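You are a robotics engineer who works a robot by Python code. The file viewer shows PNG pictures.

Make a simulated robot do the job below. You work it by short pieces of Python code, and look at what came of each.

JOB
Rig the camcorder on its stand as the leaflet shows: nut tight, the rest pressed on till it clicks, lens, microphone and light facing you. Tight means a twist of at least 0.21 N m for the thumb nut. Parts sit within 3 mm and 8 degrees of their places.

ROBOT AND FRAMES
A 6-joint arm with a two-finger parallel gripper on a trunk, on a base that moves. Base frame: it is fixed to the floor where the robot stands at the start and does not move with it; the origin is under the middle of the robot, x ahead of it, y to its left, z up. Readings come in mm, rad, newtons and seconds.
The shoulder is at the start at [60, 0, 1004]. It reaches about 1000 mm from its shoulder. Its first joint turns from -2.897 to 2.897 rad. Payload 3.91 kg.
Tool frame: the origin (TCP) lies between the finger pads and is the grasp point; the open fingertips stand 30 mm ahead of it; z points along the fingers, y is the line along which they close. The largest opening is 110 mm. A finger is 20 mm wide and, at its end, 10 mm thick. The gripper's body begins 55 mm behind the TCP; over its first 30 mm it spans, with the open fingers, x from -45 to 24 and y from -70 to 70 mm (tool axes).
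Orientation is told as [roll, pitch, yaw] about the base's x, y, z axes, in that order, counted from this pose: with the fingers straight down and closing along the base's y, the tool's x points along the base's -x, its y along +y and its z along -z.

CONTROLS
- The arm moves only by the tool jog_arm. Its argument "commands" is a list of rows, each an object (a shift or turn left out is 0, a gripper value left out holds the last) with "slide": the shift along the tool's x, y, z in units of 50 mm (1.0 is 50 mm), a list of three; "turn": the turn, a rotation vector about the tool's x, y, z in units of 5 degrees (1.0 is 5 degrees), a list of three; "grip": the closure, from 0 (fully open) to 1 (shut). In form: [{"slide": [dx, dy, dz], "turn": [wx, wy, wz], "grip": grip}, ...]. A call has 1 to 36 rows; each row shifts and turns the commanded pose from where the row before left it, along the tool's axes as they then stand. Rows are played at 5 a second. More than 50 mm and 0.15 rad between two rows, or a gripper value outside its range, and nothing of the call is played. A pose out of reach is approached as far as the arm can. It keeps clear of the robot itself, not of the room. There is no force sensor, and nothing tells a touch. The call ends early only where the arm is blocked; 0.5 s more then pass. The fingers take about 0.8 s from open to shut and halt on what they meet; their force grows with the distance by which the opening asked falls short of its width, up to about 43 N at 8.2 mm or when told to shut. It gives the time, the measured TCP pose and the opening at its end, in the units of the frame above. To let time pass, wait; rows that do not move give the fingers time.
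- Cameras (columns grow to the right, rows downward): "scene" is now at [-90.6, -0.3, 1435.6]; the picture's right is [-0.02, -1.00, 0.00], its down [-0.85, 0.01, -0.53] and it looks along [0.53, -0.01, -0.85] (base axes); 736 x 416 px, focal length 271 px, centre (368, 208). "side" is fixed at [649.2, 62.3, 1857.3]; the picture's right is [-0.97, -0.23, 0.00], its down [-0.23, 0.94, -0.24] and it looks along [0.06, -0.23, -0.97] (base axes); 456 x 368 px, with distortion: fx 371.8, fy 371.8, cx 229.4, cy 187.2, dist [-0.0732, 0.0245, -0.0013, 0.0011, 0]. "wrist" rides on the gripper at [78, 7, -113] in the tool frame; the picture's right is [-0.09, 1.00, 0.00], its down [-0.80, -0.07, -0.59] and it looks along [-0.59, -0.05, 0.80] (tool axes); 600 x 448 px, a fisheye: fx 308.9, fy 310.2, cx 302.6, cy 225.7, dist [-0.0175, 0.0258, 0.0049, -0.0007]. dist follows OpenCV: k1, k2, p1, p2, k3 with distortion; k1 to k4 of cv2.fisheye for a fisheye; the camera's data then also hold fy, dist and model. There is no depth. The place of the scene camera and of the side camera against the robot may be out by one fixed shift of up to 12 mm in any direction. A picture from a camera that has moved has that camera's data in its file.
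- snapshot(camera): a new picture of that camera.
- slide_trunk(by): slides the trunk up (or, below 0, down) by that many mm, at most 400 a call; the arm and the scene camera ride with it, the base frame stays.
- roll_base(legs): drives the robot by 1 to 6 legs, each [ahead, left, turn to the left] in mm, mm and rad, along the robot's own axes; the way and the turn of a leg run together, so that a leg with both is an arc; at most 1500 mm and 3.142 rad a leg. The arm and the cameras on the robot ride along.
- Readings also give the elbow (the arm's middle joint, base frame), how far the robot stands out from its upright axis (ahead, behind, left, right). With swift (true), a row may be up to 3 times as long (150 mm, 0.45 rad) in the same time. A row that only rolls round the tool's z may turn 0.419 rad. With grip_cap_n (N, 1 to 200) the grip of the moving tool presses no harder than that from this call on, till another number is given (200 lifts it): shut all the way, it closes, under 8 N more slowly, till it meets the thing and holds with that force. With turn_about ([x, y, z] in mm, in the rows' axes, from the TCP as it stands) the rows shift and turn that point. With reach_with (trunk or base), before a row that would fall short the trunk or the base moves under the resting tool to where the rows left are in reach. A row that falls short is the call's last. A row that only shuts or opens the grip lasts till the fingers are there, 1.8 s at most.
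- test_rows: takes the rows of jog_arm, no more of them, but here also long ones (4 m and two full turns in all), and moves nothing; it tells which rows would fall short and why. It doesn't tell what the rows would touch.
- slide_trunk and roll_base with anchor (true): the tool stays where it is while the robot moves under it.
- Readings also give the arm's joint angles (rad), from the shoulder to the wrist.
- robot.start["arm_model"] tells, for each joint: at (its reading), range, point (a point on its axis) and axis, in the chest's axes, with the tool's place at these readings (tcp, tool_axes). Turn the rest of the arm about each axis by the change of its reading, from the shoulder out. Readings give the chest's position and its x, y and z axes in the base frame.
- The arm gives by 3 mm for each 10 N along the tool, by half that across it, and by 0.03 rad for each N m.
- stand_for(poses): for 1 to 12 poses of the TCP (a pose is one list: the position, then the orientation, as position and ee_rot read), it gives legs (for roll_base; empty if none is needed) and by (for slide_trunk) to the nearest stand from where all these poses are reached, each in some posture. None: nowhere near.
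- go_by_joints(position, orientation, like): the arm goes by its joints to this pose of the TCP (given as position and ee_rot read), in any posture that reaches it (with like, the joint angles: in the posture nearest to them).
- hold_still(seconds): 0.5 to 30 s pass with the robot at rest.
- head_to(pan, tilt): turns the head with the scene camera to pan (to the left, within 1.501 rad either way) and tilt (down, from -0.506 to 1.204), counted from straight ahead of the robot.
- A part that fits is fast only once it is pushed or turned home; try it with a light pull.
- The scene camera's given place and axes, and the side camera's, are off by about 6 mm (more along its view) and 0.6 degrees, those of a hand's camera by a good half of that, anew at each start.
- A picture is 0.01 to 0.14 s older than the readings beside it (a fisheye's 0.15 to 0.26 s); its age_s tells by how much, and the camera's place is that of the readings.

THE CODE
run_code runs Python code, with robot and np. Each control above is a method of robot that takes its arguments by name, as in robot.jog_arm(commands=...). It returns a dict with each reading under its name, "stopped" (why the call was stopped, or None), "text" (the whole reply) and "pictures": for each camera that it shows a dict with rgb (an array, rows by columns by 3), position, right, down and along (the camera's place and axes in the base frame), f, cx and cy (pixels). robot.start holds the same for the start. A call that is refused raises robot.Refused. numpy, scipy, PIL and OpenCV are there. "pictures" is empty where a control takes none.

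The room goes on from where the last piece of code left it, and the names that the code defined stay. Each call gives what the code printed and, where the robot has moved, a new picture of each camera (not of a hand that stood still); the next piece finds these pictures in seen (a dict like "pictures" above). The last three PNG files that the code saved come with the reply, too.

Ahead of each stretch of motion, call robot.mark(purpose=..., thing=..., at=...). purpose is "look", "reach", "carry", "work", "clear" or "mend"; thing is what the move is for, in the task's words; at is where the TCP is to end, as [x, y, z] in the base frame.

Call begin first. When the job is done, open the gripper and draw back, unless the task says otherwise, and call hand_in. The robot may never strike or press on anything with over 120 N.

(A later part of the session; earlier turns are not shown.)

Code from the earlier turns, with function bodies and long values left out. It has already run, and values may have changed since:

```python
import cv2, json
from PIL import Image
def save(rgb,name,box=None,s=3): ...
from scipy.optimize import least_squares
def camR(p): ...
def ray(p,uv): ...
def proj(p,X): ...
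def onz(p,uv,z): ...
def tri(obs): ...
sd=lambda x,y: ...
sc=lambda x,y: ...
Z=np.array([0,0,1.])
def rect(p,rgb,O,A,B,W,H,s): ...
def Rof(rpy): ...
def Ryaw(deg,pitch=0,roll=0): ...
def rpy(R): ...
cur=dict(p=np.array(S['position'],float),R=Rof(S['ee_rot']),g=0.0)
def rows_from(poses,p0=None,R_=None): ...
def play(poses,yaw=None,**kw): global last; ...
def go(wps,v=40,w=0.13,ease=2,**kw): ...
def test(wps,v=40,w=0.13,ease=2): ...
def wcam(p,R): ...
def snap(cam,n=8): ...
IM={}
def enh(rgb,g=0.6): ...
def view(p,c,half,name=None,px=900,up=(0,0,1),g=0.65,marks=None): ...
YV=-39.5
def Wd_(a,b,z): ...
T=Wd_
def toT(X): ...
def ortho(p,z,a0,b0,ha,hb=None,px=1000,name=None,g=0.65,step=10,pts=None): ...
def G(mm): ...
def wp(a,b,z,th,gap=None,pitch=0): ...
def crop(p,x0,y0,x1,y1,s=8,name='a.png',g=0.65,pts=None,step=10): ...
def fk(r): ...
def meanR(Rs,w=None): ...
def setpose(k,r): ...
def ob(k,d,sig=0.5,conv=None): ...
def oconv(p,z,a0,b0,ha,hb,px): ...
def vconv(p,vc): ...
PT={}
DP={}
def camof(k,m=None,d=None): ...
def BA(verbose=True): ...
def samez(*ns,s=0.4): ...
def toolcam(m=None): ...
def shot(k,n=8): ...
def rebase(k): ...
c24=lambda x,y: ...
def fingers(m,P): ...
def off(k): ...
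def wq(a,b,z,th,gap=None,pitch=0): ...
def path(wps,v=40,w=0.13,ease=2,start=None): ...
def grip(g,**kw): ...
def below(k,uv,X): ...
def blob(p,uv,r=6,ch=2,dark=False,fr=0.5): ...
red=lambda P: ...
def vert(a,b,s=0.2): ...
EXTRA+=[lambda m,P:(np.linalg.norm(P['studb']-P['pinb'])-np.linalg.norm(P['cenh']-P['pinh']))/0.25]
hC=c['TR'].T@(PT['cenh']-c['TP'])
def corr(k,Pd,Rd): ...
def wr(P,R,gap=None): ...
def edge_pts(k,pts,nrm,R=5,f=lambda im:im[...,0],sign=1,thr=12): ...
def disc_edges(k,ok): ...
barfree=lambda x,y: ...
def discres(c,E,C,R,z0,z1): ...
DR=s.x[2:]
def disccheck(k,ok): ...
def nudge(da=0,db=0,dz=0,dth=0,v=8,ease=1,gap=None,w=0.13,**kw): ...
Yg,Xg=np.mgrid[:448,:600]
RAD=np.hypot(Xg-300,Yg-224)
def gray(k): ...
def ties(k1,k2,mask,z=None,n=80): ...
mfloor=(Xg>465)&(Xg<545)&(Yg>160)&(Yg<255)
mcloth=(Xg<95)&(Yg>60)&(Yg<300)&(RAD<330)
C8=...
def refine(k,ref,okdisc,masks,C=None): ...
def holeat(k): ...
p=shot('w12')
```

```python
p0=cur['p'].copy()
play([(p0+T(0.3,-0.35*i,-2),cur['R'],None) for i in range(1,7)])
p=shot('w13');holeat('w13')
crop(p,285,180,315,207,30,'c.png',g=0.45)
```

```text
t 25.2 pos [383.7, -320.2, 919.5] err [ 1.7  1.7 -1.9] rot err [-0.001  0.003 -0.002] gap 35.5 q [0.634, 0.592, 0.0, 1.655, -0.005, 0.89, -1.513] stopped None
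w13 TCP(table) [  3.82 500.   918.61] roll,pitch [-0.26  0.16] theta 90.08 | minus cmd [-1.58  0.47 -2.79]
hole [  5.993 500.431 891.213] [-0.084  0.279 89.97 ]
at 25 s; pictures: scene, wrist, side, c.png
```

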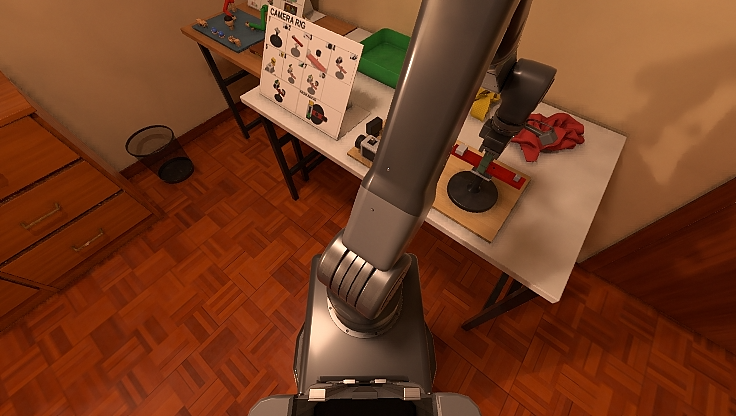

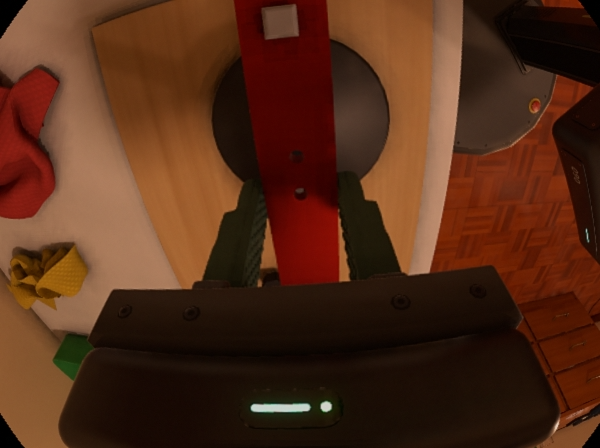

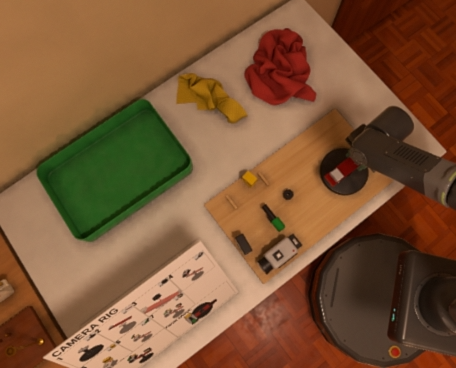

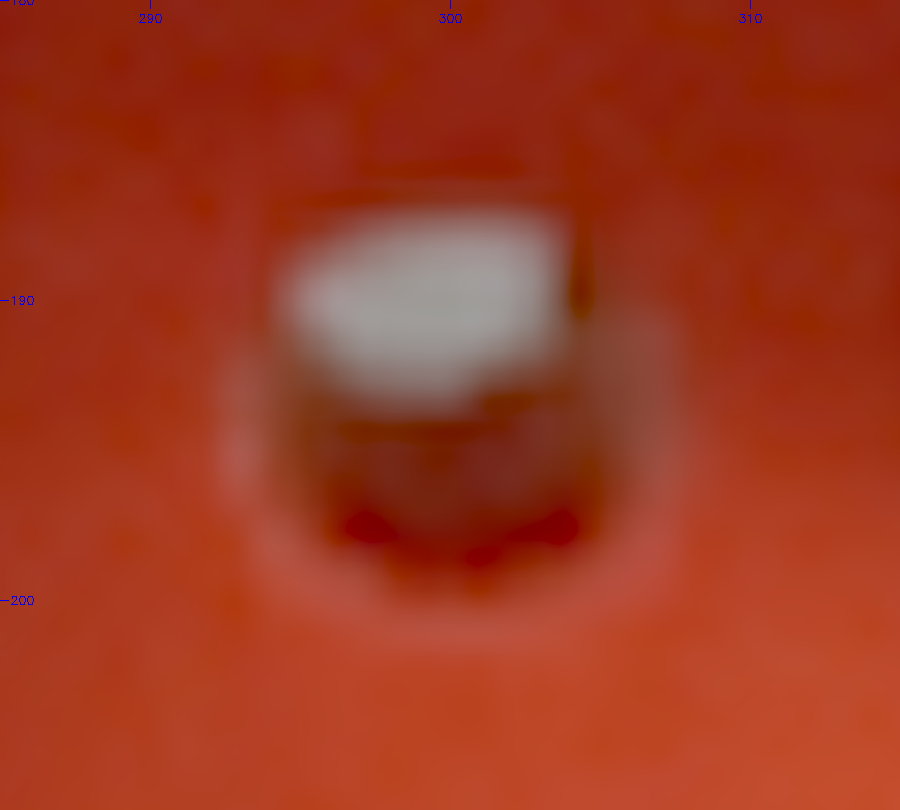

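```python
robot.mark(purpose='carry',thing='bar',at=T(4.5,500.5,901).tolist())
nudge(0.4,0.6,-19.5,v=4)
p=shot('w14');holeat('w14')
crop(p,260,120,345,225,10,'c.png',g=0.6)
```

```text
t 26.7 pos [384.9, -320.3, 901.6] err [ 2.7  2.3 -0.3] rot err [0.002 0.006 0.   ] gap 35.5 q [0.637, 0.625, 0.0, 1.663, -0.002, 0.85, -1.518] stopped None
w14 TCP(table) [  3.91 500.72 901.47] roll,pitch [-0.12  0.05] theta 90.14 | minus cmd [-1.88  0.59 -0.43]
hole [  6.473 500.703 874.938] [-0.126  0.141 90.016]
at 27 s; pictures: scene, wrist, side, c.png
```

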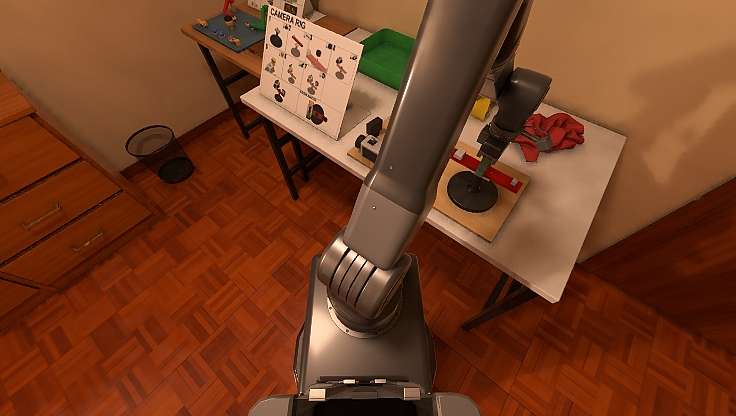

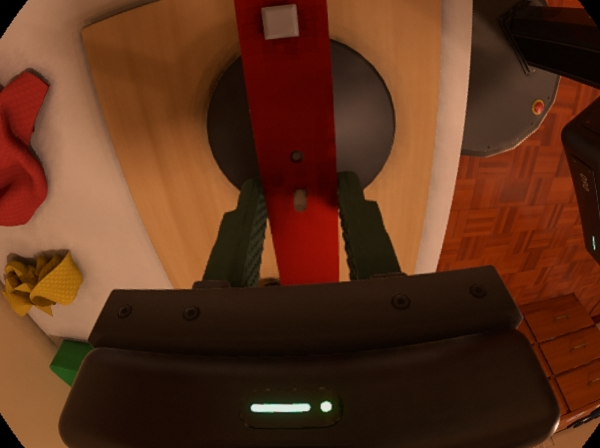

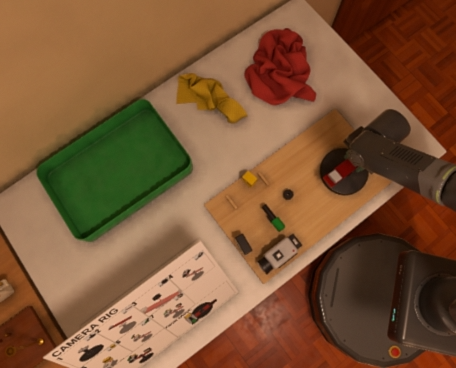

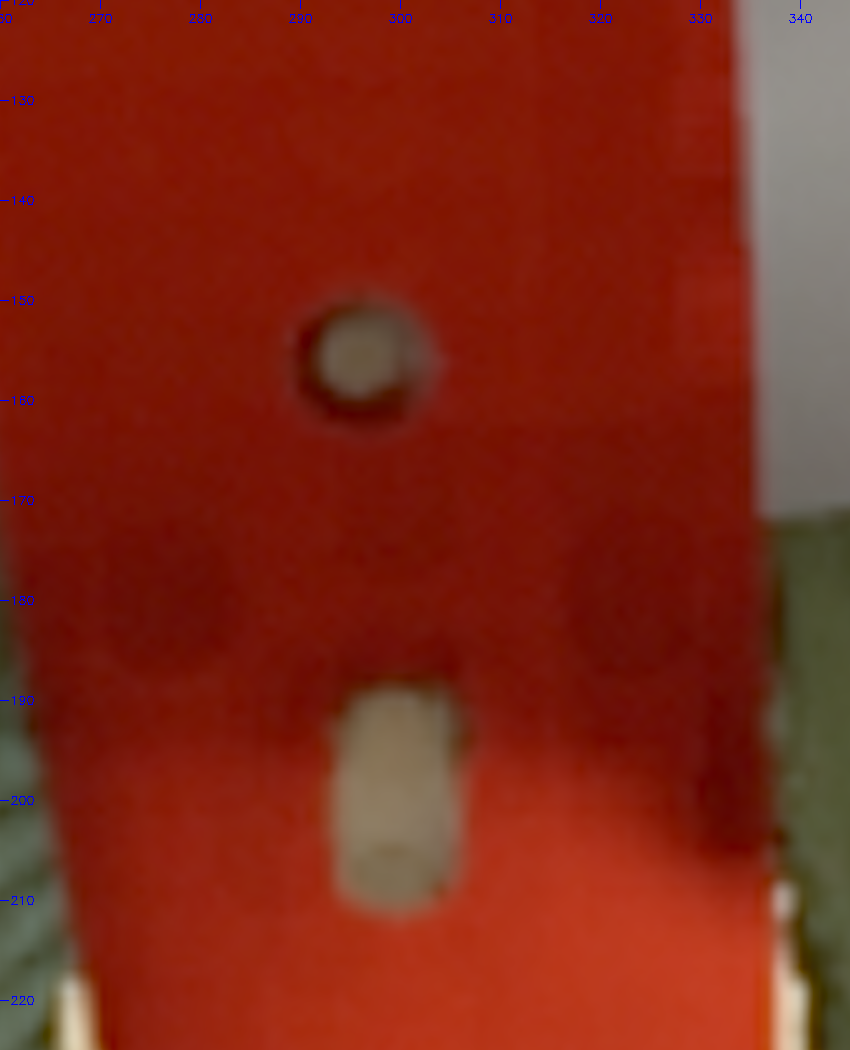

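```python
robot.mark(purpose='work',thing='bar',at=T(4.5,500.6,901).tolist())
nudge(0,0,-4.5,v=4)
p=shot('w15');holeat('w15')
crop(p,260,120,345,225,10,'c.png',g=0.6)
c=camof('w15');tc=toolcam()
s=least_squares(lambda x:proj(tc,[hC[0]+x[0],hC[1]+x[1],x[2]])-(299.6,207.6) if 0 else np.r_[proj(tc,[hC[0],hC[1]+x[0],x[1]])-(299.6,207.6)],[0,7]);print('stud top in tool',s.x,'above bar',hC[2]-s.x[1])
```

```text
t 27.5 pos [384.9, -320.3, 901.5] err [2.7 2.3 4.1] rot err [0.002 0.006 0.   ] gap 35.5 q [0.637, 0.627, 0.0, 1.662, 0.0, 0.85, -1.52] stopped None
w15 TCP(table) [  3.   500.42 901.52] roll,pitch [-0.11  0.02] theta 90.16 | minus cmd [-2.79  0.29  4.12]
hole [  6.244 500.72  874.992] [-0.077  0.102 89.965]
stud top in tool [-0.366  6.632] above bar 12.288012074754459
at 28 s; pictures: scene, wrist, side, c.png
```

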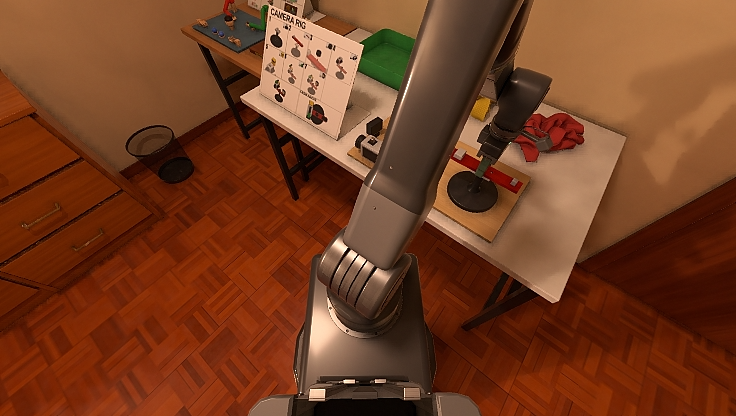

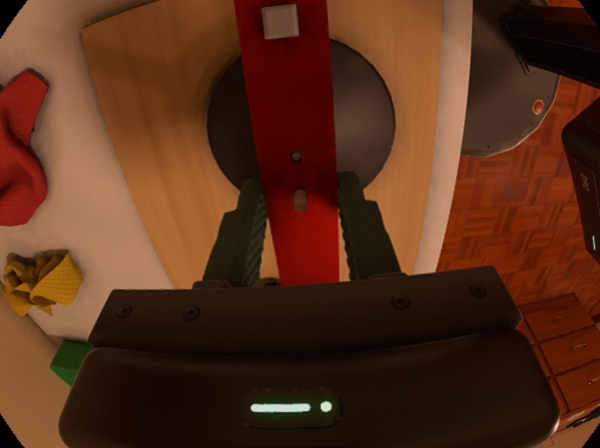

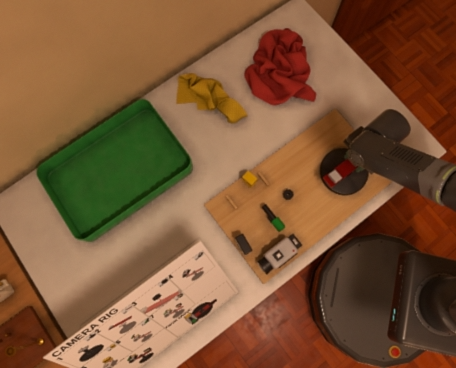

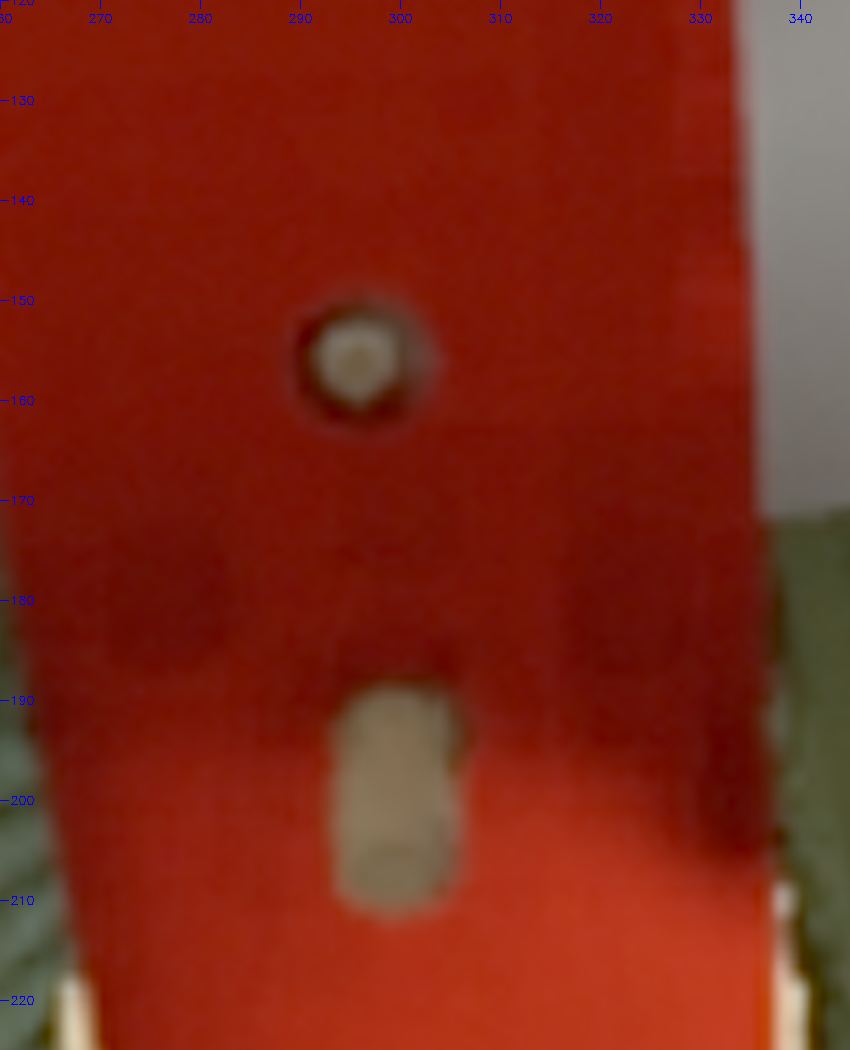

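```python
OFF=np.array([-1.5,0,-3.0])
robot.mark(purpose='clear',thing='bar',at=T(4.5,500.6,945).tolist())
q=cur['p']+6*Z
play([(q,cur['R'],None),(q,cur['R'],G(54))])
go([wq(4,501,930,90),wq(-8,504,952,91)],v=25,ease=1)
p=shot('w16'); save(enh(p['rgb']),'a.png',None,2.4)
```

```text
t 28.2 pos [384.6, -320.5, 901.3] err [ 2.4  2.1 -2.1] rot err [0.003 0.007 0.   ] gap 53.7 q [0.637, 0.627, 0.0, 1.663, 0.0, 0.846, -1.52] stopped None
t 29.6 pos [394.8, -313.2, 954.8] err [ 1.8  2.4 -0.2] rot err [ 0.001  0.001 -0.002] gap 53.7 q [0.611, 0.539, 0.0, 1.607, 0.0, 0.993, -1.506] stopped None
w16 TCP(table) [ -8.31 504.17 954.52] roll,pitch [ 0.01 -0.02] theta 90.85 | minus cmd [-1.81  0.17 -0.48]
at 30 s; pictures: scene, wrist, side, a.png
```

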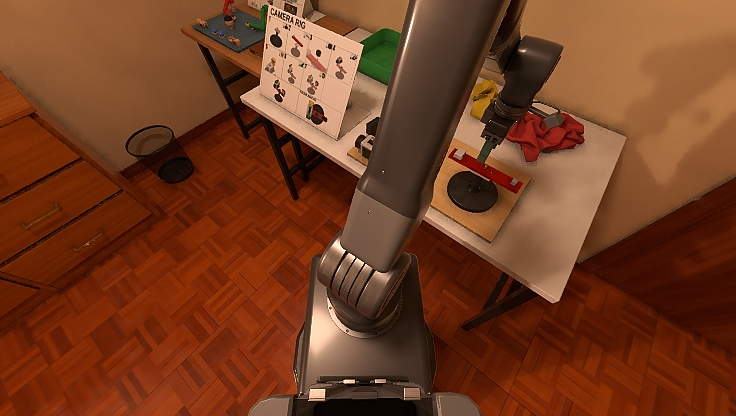

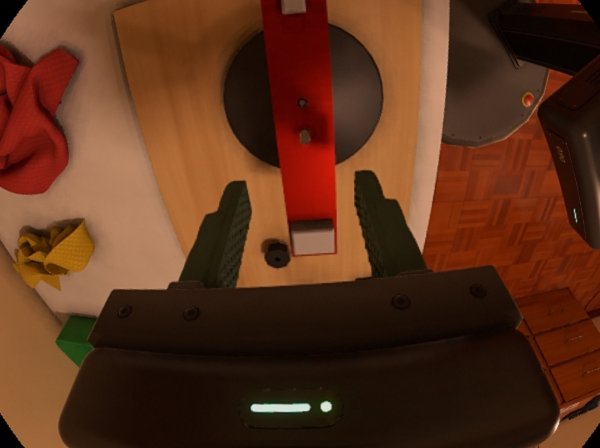

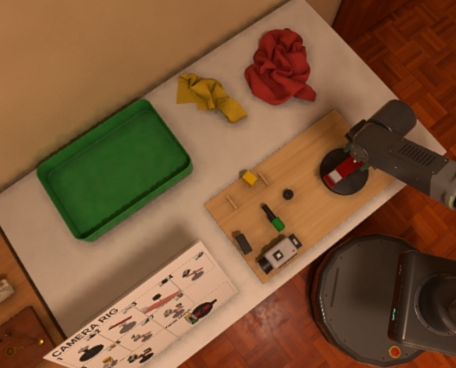

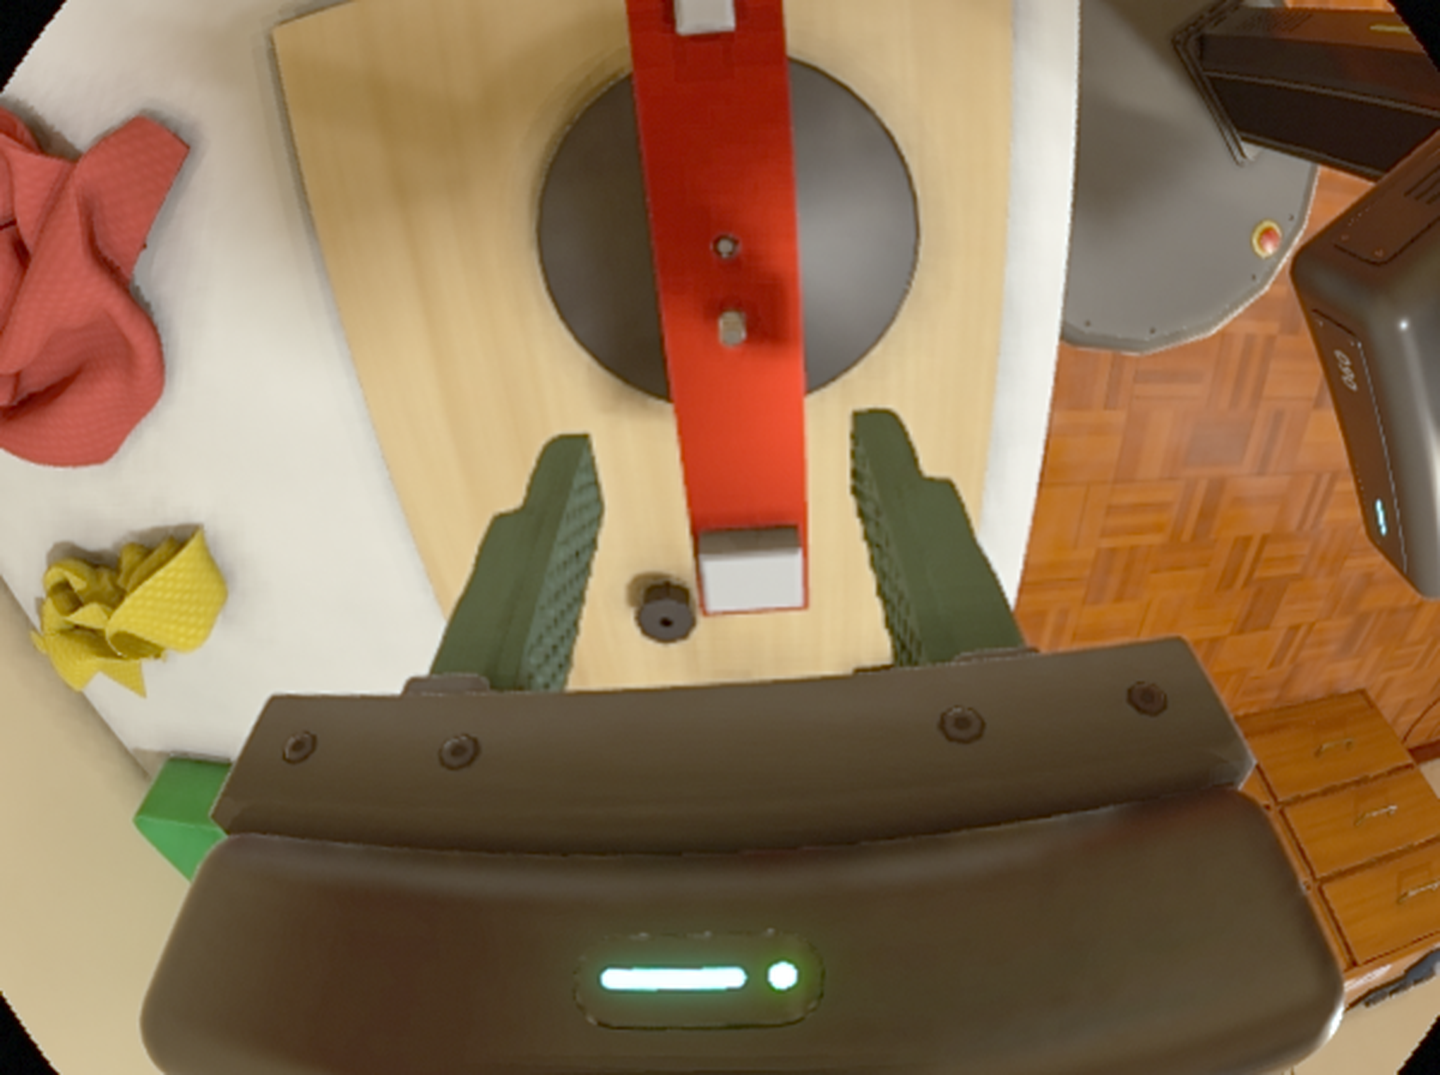

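```python
crop(IM['w16'],260,90,350,275,7,'b.png',g=0.6,pts=proj(camof('w16'),[PT['stud'],PT['pin'],PT['nut']]))
print([ (round(np.degrees(np.arctan2(*(toT(PT[n]-PT['nut'])[1::-1])))%45,1),round(np.linalg.norm(PT[n]-PT['nut']),1)) for n in ['n1','n2','n3','n4','n5']])
OFF=np.array([-1.5,0,-2.5])
robot.mark(purpose='reach',thing='thumb nut',at=T(-175.4,545.8,807).tolist())
go([wq(-120,533,940,98),wq(-170,545,890,102),wq(-175.4,545.8,836,102.3)],v=35)
p=shot('w17'); save(enh(p['rgb']),'a.png',None,2.4)
crop(p,235,130,370,230,8,'c.png',g=0.6,pts=proj(camof('w17'),[PT[n] for n in ['nut','n1','n2','n3','n4','n5']]))
```

```text
[(np.float64(34.5), np.float64(15.6)), (np.float64(34.9), np.float64(15.7)), (np.float64(35.1), np.float64(16.0)), (np.float64(36.3), np.float64(15.9)), (np.float64(35.4), np.float64(16.1))]
t 32.3 pos [533.6, -211.8, 833.8] err [ 1.8  1.2 -4.7] rot err [-0.003  0.005 -0.005] gap 53.7 q [0.291, 0.845, 0.0, 1.494, -0.007, 0.808, -1.377] stopped None
w17 TCP(table) [-175.96  545.51  834.57] roll,pitch [0.25 0.31] theta 102.01 | minus cmd [-2.06 -0.29 -3.93]
at 32 s; pictures: scene, wrist, side, b.png, a.png, c.png
```

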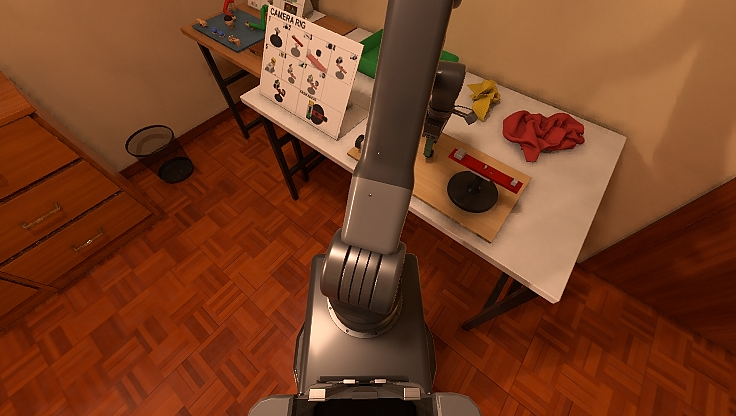

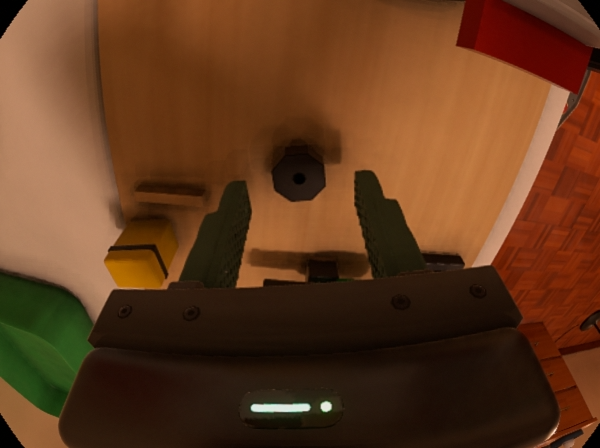

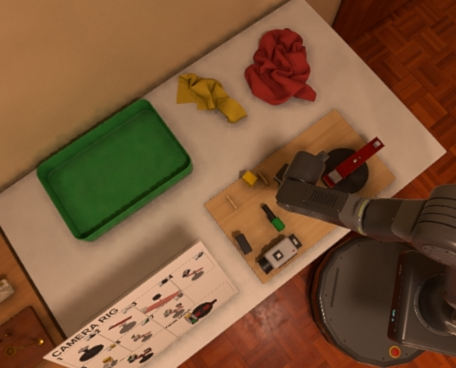

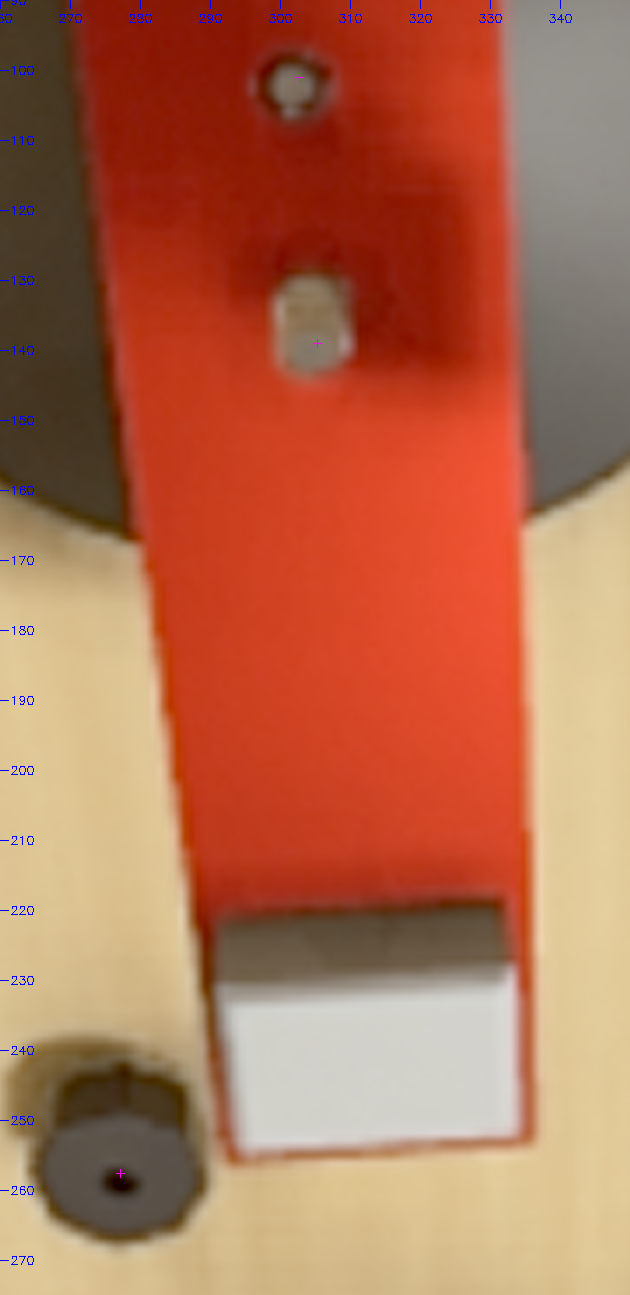

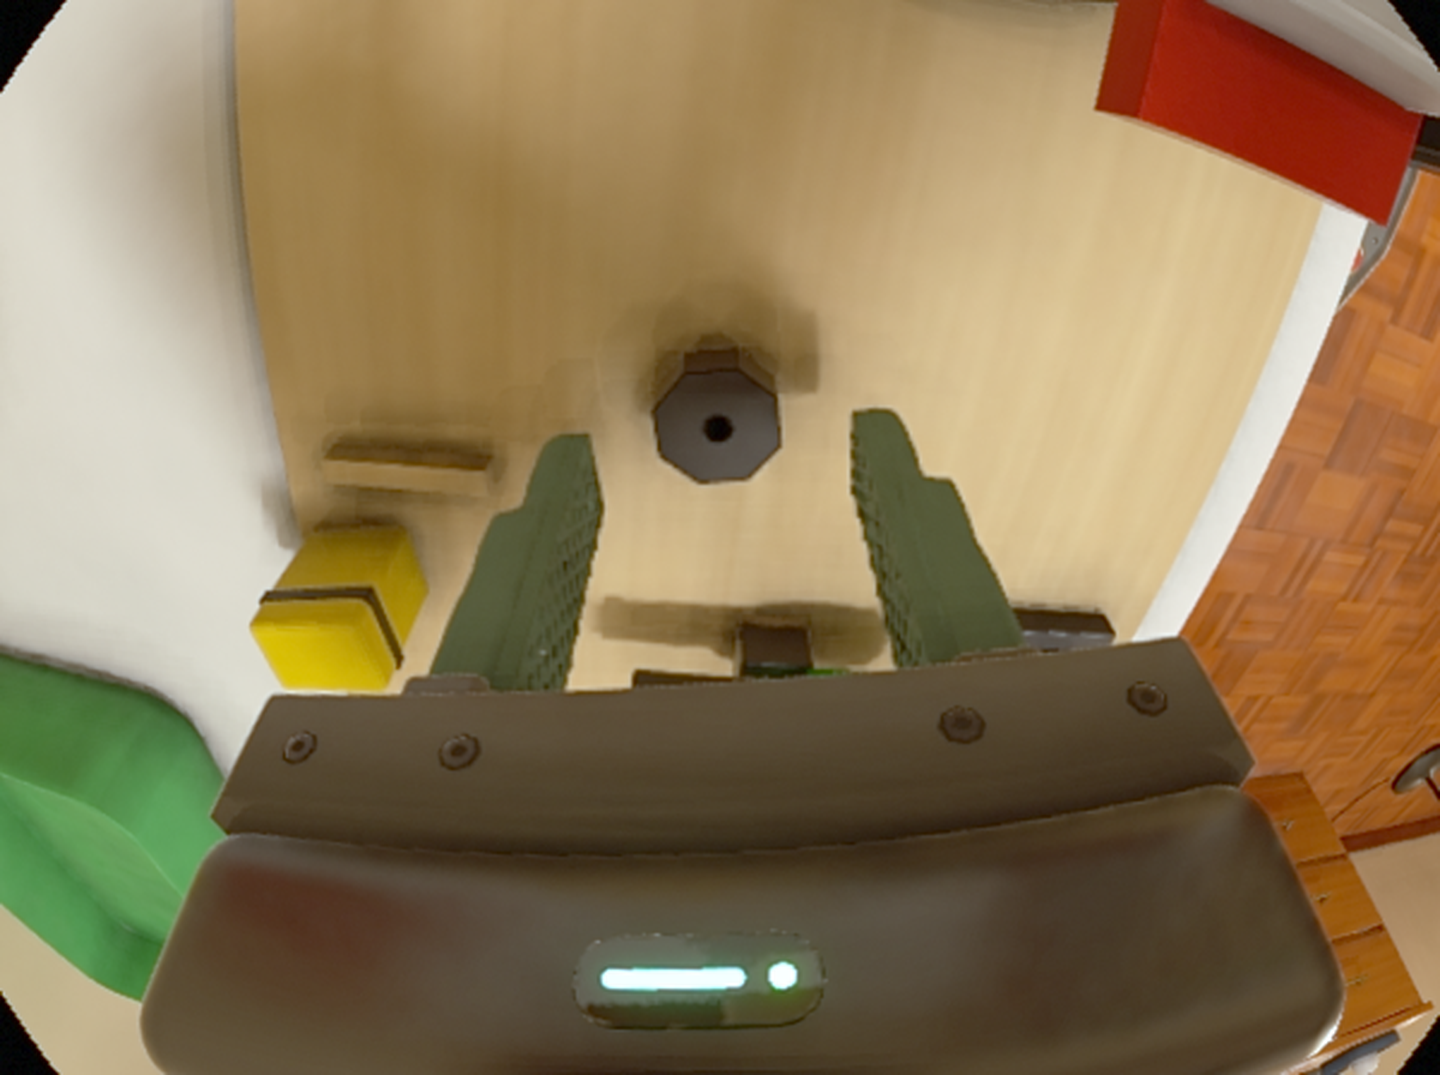

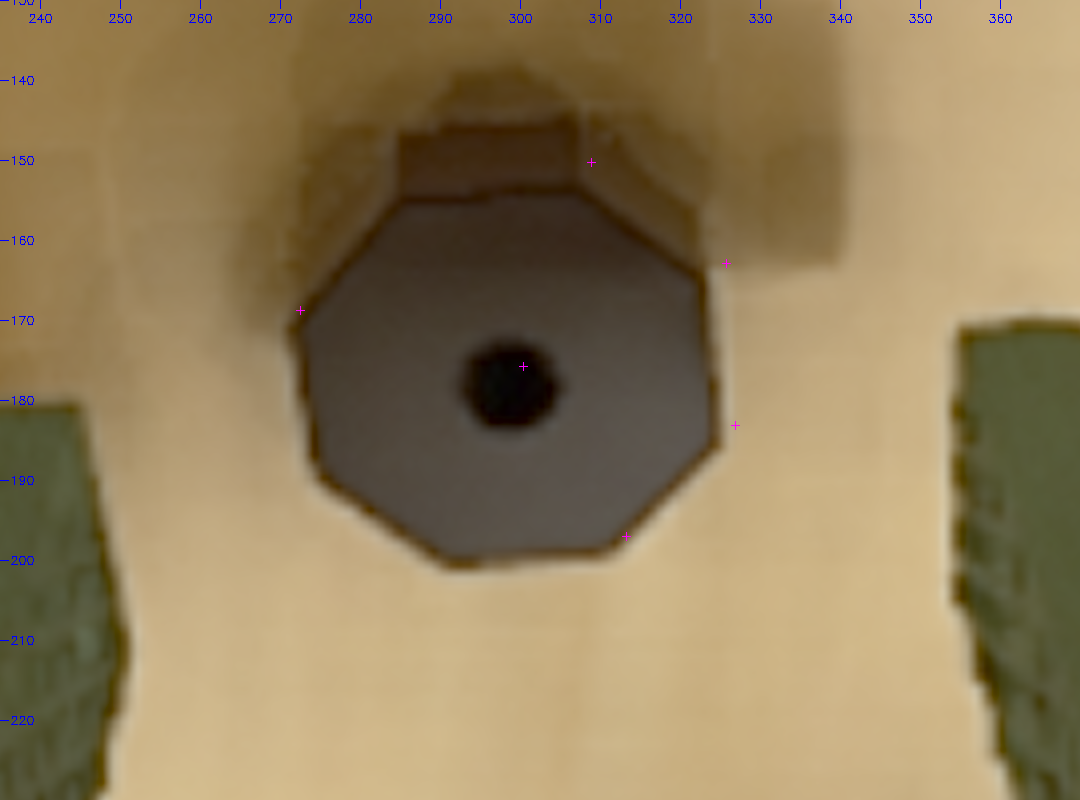

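```python
ob('w17',dict(nut=(298.8,178.3),n1=(325,185.8),n2=(311.3,199.5),n3=(307.2,152.9),n4=(323.3,165.3),n5=(271.3,170.8)),0.45)
ob('w16',dict(stud=(304.5,139.5),pin=(301.7,102.1),nut=(277,258.9),estop=blob(IM['w16'],(527.5,99),5,red)),0.45)
ob('w16',dict(bBR=(273,32)),0.8,c24)
ob('w15',dict(stud=(299.5,207.6),pin=(295.7,156.0),estop=blob(IM['w15'],(537,107),5,red)),0.45);ob('w15',dict(bBR=(81.5,28)),1.5)
import inspect
_BA=BA
src_prior=None
BA(['stud','studb','pin','nut','n1','n5'])
print('nut bottom',below('w17',(306.9,144.3),PT['n3']))
c=camof('w17');print(toT(c['TP']),c['TR'].T@(PT['nut']-c['TP']))
```

```text
cost 49.1 n 110 mount [1.005 0.136 0.911] [-0.356  0.083  0.063] sd [0.362 0.243 0.363] [0.065 0.116 0.079]
sc1 [-4.9 -2.3  6.2] [-0.27 -0.28  0.35] []
sd1 [-5.   0.1  3.7] [0.09 0.06 0.21] []
w0 [-0.  -0.6  0.1] [-0.05 -0.01 -0.02] []
w1 [ 0.4  0.2 -0.1] [ 0.02 -0.06  0.1 ] []
w15 [-0.6 -0.7 -0.3] [-0.03 -0.01  0.02] []
w16 [-0.1 -0.1  0. ] [ 0.01  0.03 -0.13] [('bBR', [0.1, -2.6])]
w17 [-0.6 -0.2 -0.1] [-0.01  0.01  0.01] []
w2 [ 0.2 -0.6 -0.5] [-0.03  0.01 -0.01] []
w3 [0.4 2.  1.6] [ 0.04 -0.02 -0.01] []
w4 [-0.   0.3 -0.2] [0. 0. 0.] []
w6 [-0.4  0.2  0. ] [ 0.01 -0.01 -0.03] []
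w7 [0.6 0.1 0.1] [-0.    0.02  0.02] []
w8 [0.2 0.2 0. ] [-0.01 -0.01  0.07] []
     n1 [-178.6  530.9  794.2] sd [0.3 0.4 0.7]
     n5 [-173.   561.8  793.9] sd [0.3 0.4 0.7]
    nut [-175.7  546.1  794. ] sd [0.3 0.3 0.6]
    pin [ 27.1 500.8 883.8] sd [0.3 0.4 1.2]
   stud [  7.2 500.8 896.3] sd [0.3 0.5 1. ]
  studb [  7.1 500.7 875.1] sd [0.4 0.5 1.1]
nut bottom (np.float64(781.37), array([-0.3,  0. ]))
[-175.434  545.117  834.432] [-0.318 -1.246 40.387]
at 32 s; pictures: none, as the robot has not moved
```

```python
Pd=PT['nut'].copy();Pd[2]=807.0
ps,y=path([wr(*corr('w17',Pd,Ryaw(YV+102.7)))],v=12,ease=1)
play(ps+[(ps[-1][0],ps[-1][1],1.0)],y)
p=shot('w18')
crop(p,235,140,370,250,8,'c.png',g=0.5,pts=proj(camof('w18'),[PT[n] for n in ['nut','n1','n2','n3','n4','n5']]))
```

```text
t 34.4 pos [534.2, -212.0, 806.7] err [ 1.4  1.4 -4.4] rot err [ 0.001  0.008 -0.008] gap 28.7 q [0.297, 0.899, 0.0, 1.491, 0.005, 0.754, -1.4] stopped None
w18 TCP(table) [-176.05  547.09  807.36] roll,pitch [ 0.18 -0.2 ] theta 102.52 | minus cmd [-1.83  0.26 -3.71]
at 34 s; pictures: scene, wrist, side, c.png
```

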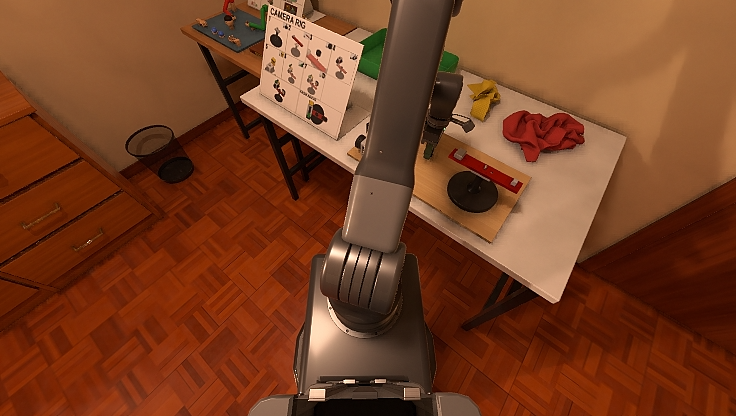

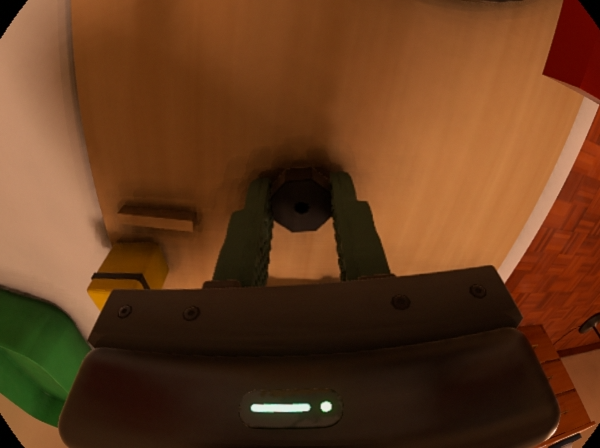

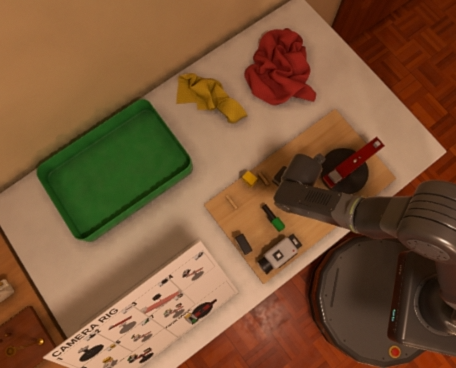

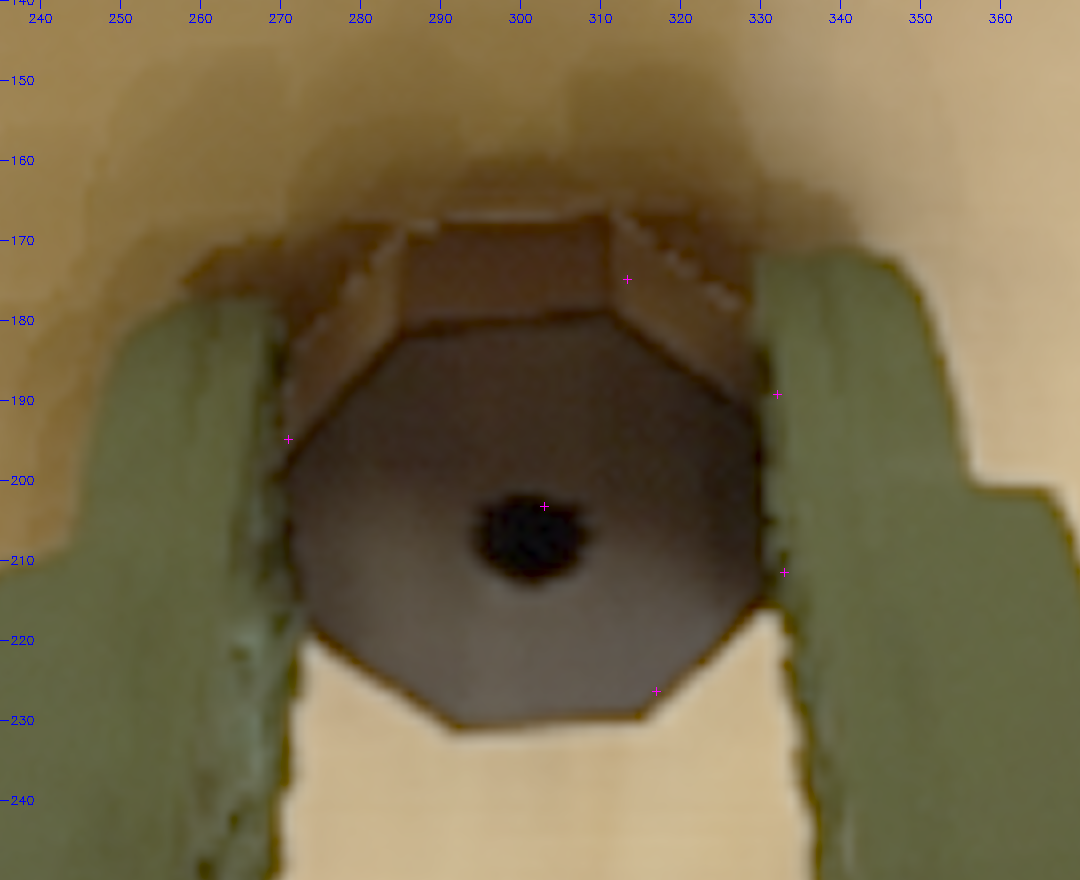

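```python
def octfit(k,uv0,z0,R=None,a0=0):
    tc=toolcam();p=IM[k]
    d=ray(tc,uv0);X=tc['position']+d*(z0-tc['position'][2])/d[2]
    Es=[]
    for i in range(8):
        an=np.radians(a0+45*i);n=np.array([np.cos(an),np.sin(an),0]);t=np.array([-n[1],n[0],0])
        P=np.array([X+14.75*n+s*t for s in np.linspace(-4,4,7)]);q=proj(tc,P);nn=proj(tc,P+n)-q;nn/=np.linalg.norm(nn,axis=1)[:,None]
        Es.append(q)
    return X,Es
tc=toolcam()
cor={'w18':[(311.3,178.8),(285,182.3),(270.8,198.3),(273.5,219),(292,231.8),(316,230),(330.7,215.3),(330,193.5)],
     'w17':[(307.2,152.9),(284.7,155.2),(271.3,170.8),(274.5,189.6),(290.8,201.3),(311.3,199.5),(325,185.8),(323.3,165.3)]}
for k,uv in cor.items():
  for R in [15.85,16,16.2]:
    def rs(x):
        an=np.radians(22.5-45*np.arange(8))+x[3];return (proj(tc,np.c_[x[0]+R*np.cos(an),x[1]+R*np.sin(an),x[2]+0*an])-uv).ravel()
    s=least_squares(rs,[0,0,15,0]);print(k,R,s.x[:3],np.degrees(s.x[3]).round(2),np.std(s.fun).round(2))
for z in [11,12,13,14]:
    d=ray(tc,(301.3,207.2));print(tc['position']+d*(z-tc['position'][2])/d[2])
```

```text
w18 15.85 [-3.34  -0.255 15.657] -0.01 0.48
w18 16 [-4.119 -0.325 16.866] -0.01 0.48
w18 16.2 [-5.158 -0.418 18.478] -0.01 0.48
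w17 15.85 [-1.048 -1.487 42.049] -0.3 0.32
w17 16 [-1.805 -1.569 43.508] -0.3 0.32
w17 16.2 [-2.815 -1.678 45.452] -0.3 0.32
[-0.546  0.062 11.   ]
[-1.193  0.005 12.   ]
[-1.839 -0.053 13.   ]
[-2.485 -0.11  14.   ]
at 34 s; pictures: none, as the robot has not moved
```

```python
a=crop(IM['w17'],95,170,215,295,6,None,g=.6);b=crop(IM['w18'],80,190,200,315,6,None,g=.6)
Image.fromarray(np.hstack([a,b])).save('a.png')
a=crop(IM['w17'],440,0,600,130,4.5,None,g=.6);b=crop(IM['w18'],440,0,600,130,4.5,None,g=.6)
Image.fromarray(np.hstack([a,b])).save('b.png')
f,o=ties('w17','w18',(Xg>535)&(Xg<590)&(Yg>170)&(Yg<290));print(len(f))
X=onz(camof('w17'),f,0);print(np.median(proj(camof('w18'),X)-o,0),np.std(proj(camof('w18'),X)-o,0))
```

```text
7
[ 0.095 -0.201] [0.256 0.154]
at 34 s; pictures: a.png, b.png
```

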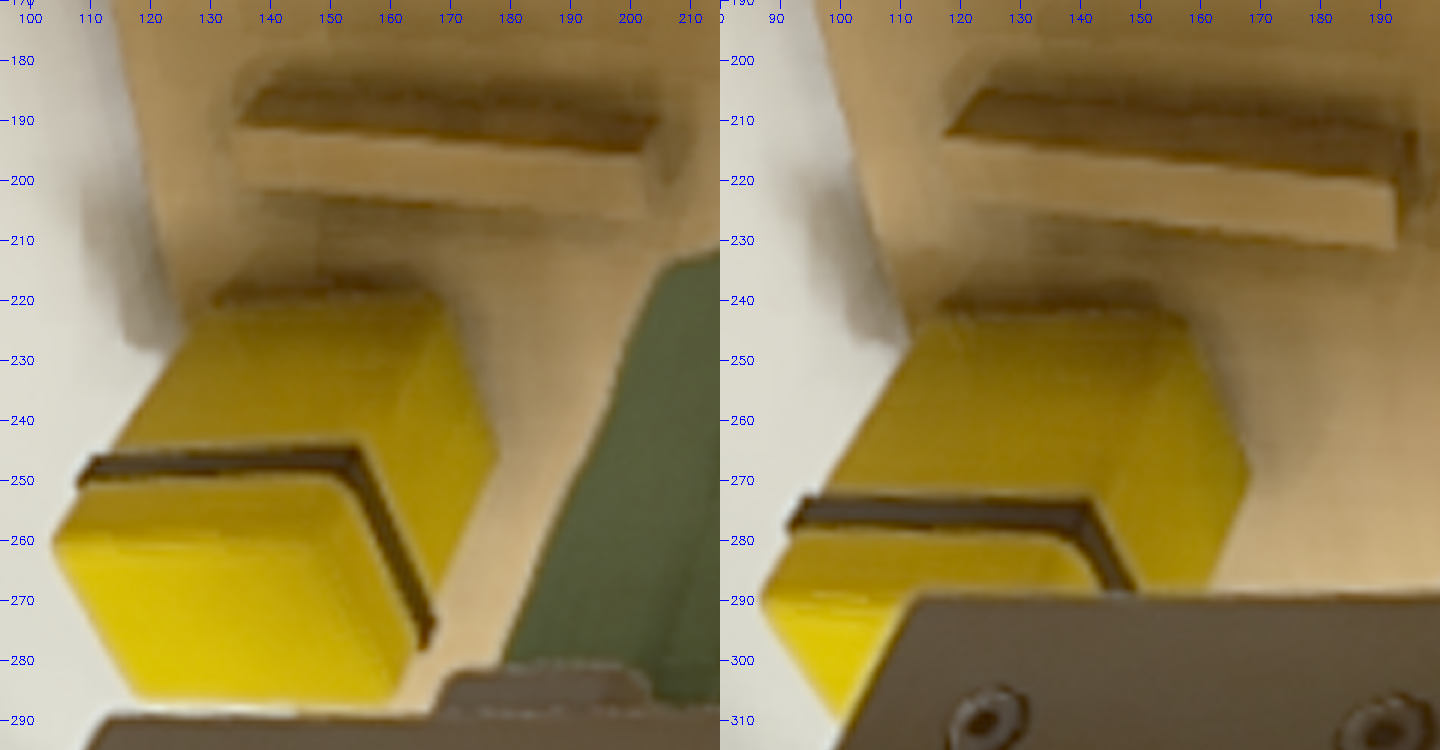

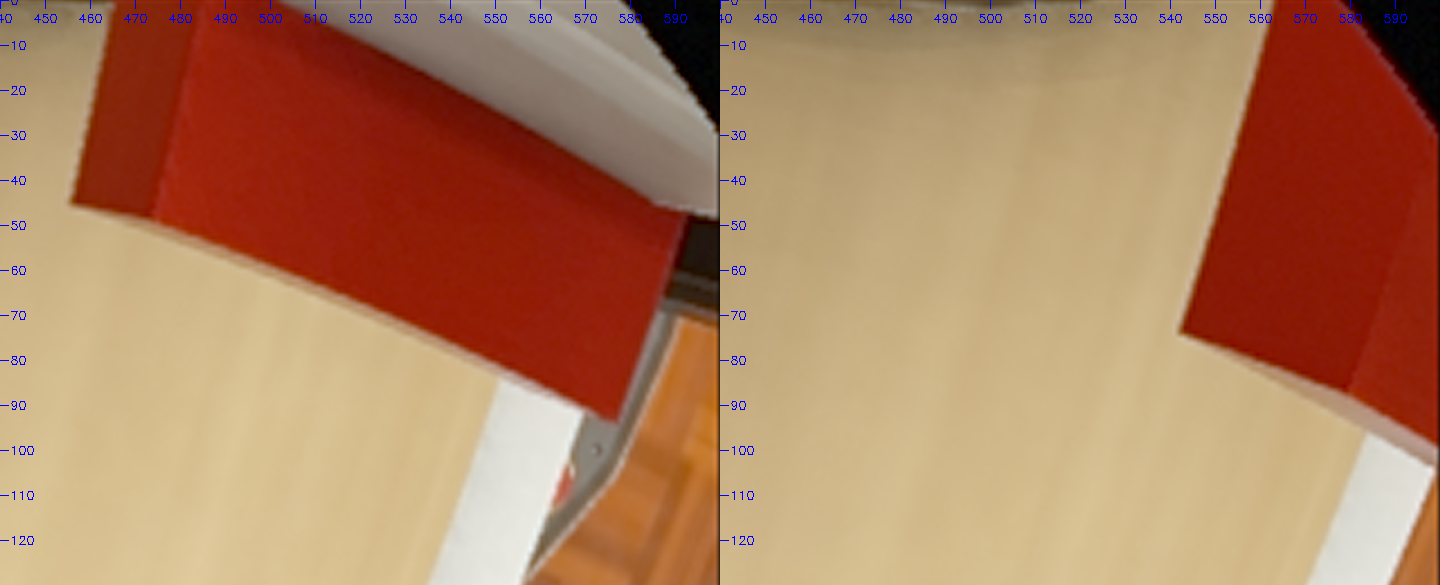

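```python
ob('w17',dict(eBb=(455.3,45.3),eBt=(474,49.3),eFt=(577.3,94.2),stB=(134.8,190.8),stF=(201.7,195.5),band=(154.8,244.5)),0.6)
ob('w18',dict(eBb=(541.8,74),eBt=(579.8,87.5),stB=(117.3,212.7),stF=(192.3,220.2),band=(141.8,273.3)),0.6)
ob('w16',dict(eBt=(292.7,256.3),eFt=(336.3,253.3)),0.5);ob('w2',dict(stF=(306,50.8),stB=(370.5,48.3)),0.5)
ob('w16',dict(bBR=(113.3,12)),1.5)
EXTRA+=[vert('eBb','eBt'),samez('eBt','eFt','pin',s=0.5),samez('stB','stF')]
BA(['stud','studb','pin','nut','eBb','eBt','eFt','stB','stF','band','cenh'])
c=camof('w18');X=c['TR'].T@(PT['nut']-c['TP']);print(toT(c['TP']),X)
tc=toolcam();d=ray(tc,(301.3,207.2));hN=tc['position']+d*(X[2]-tc['position'][2])/d[2];print(hN)
```

```text
cost 50.2 n 125 mount [1.193 0.18  0.903] [-0.339  0.031  0.072] sd [0.331 0.234 0.359] [0.063 0.104 0.078]
sc1 [-5.  -2.3  6.7] [-0.26 -0.27  0.36] []
sd1 [-4.4  0.1  3.9] [0.09 0.09 0.2 ] []
w0 [-0.1 -0.5  0.1] [-0.03 -0.   -0.02] []
w1 [ 0.5  0.2 -0.1] [ 0.03 -0.06  0.11] []
w15 [-0.5 -0.6 -0.2] [-0.03 -0.    0.01] []
w16 [-0.  -0.1  0. ] [ 0.03  0.02 -0.09] []
w17 [-0.6 -0.   0.2] [-0.03 -0.02 -0.02] []
w18 [-0.1 -0.4 -0.4] [0.01 0.01 0.  ] []
w2 [ 0.2 -0.5 -0.7] [-0.02  0.01  0.01] []
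w3 [0.4 2.1 1.7] [ 0.04 -0.02 -0.01] []
w4 [-0.1  0.4 -0.1] [0.01 0.   0.  ] []
w6 [-0.5  0.2  0. ] [ 0.01 -0.   -0.03] []
w7 [0.6 0.1 0.1] [-0.01  0.03  0.01] []
w8 [0.1 0.2 0. ] [-0.01 -0.01  0.06] []
   band [-226.7  635.1  804.2] sd [4.2 1.5 3.8]
   cenh [-85.7 615.5 783.7] sd [0.4 0.5 0.9]
    eBb [-92.9 517.9 875. ] sd [0.4 0.4 0.7]
    eBt [-92.9 517.9 884. ] sd [0.4 0.4 0.6]
    eFt [-92.8 482.6 884.3] sd [0.4 0.4 0.6]
    nut [-175.9  546.1  794.3] sd [0.3 0.3 0.6]
    pin [ 27.2 500.9 884.1] sd [0.3 0.3 0.7]
    stB [-199.2  654.4  784.4] sd [0.6 0.4 0.8]
    stF [-199.   605.3  784.4] sd [0.4 0.4 0.8]
   stud [  7.2 500.8 896.5] sd [0.3 0.4 0.7]
  studb [  7.2 500.8 875.4] sd [0.3 0.4 0.9]
[-175.666  547.272  806.977] [-0.413  1.018 12.677]
[-1.61  -0.045 12.677]
at 34 s; pictures: none, as the robot has not moved
```

```python
hN=np.array([-1.6,-0.05,12.7]); STUD=PT['stud'].copy(); OFF=np.array([-1.8,0.2,-3.3])
Rd=Ryaw(YV+166);Pd=toT(STUD-Rd@hN)
W=[wq(-175,546,870,104),wq(-140,535,950,122),wq(Pd[0],Pd[1],962,166)]
test(W,v=35)
robot.mark(purpose='carry',thing='thumb nut',at=T(Pd[0],Pd[1],928).tolist())
go(W,v=35)
p=shot('w19'); save(enh(p['rgb']),'a.png',None,2.4)
crop(p,250,110,380,250,8,'c.png',g=0.55,pts=proj(camof('w19'),[PT[n] for n in ['stud','pin']]))
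```

```text
13 rows
every row is in reach
t 37.4 pos [383.0, -326.7, 963.4] err [ 1.5  0.  -1.9] rot err [-0.002  0.001 -0.007] gap 28.7 q [0.648, 0.525, 0.0, 1.599, -0.005, 1.016, -2.845] stopped None
w19 TCP(table) [  9.41 502.68 964.11] roll,pitch [0.15 0.08] theta 165.58 | minus cmd [-0.06  0.49 -1.19]
at 37 s; pictures: scene, wrist, side, a.png, c.png
```

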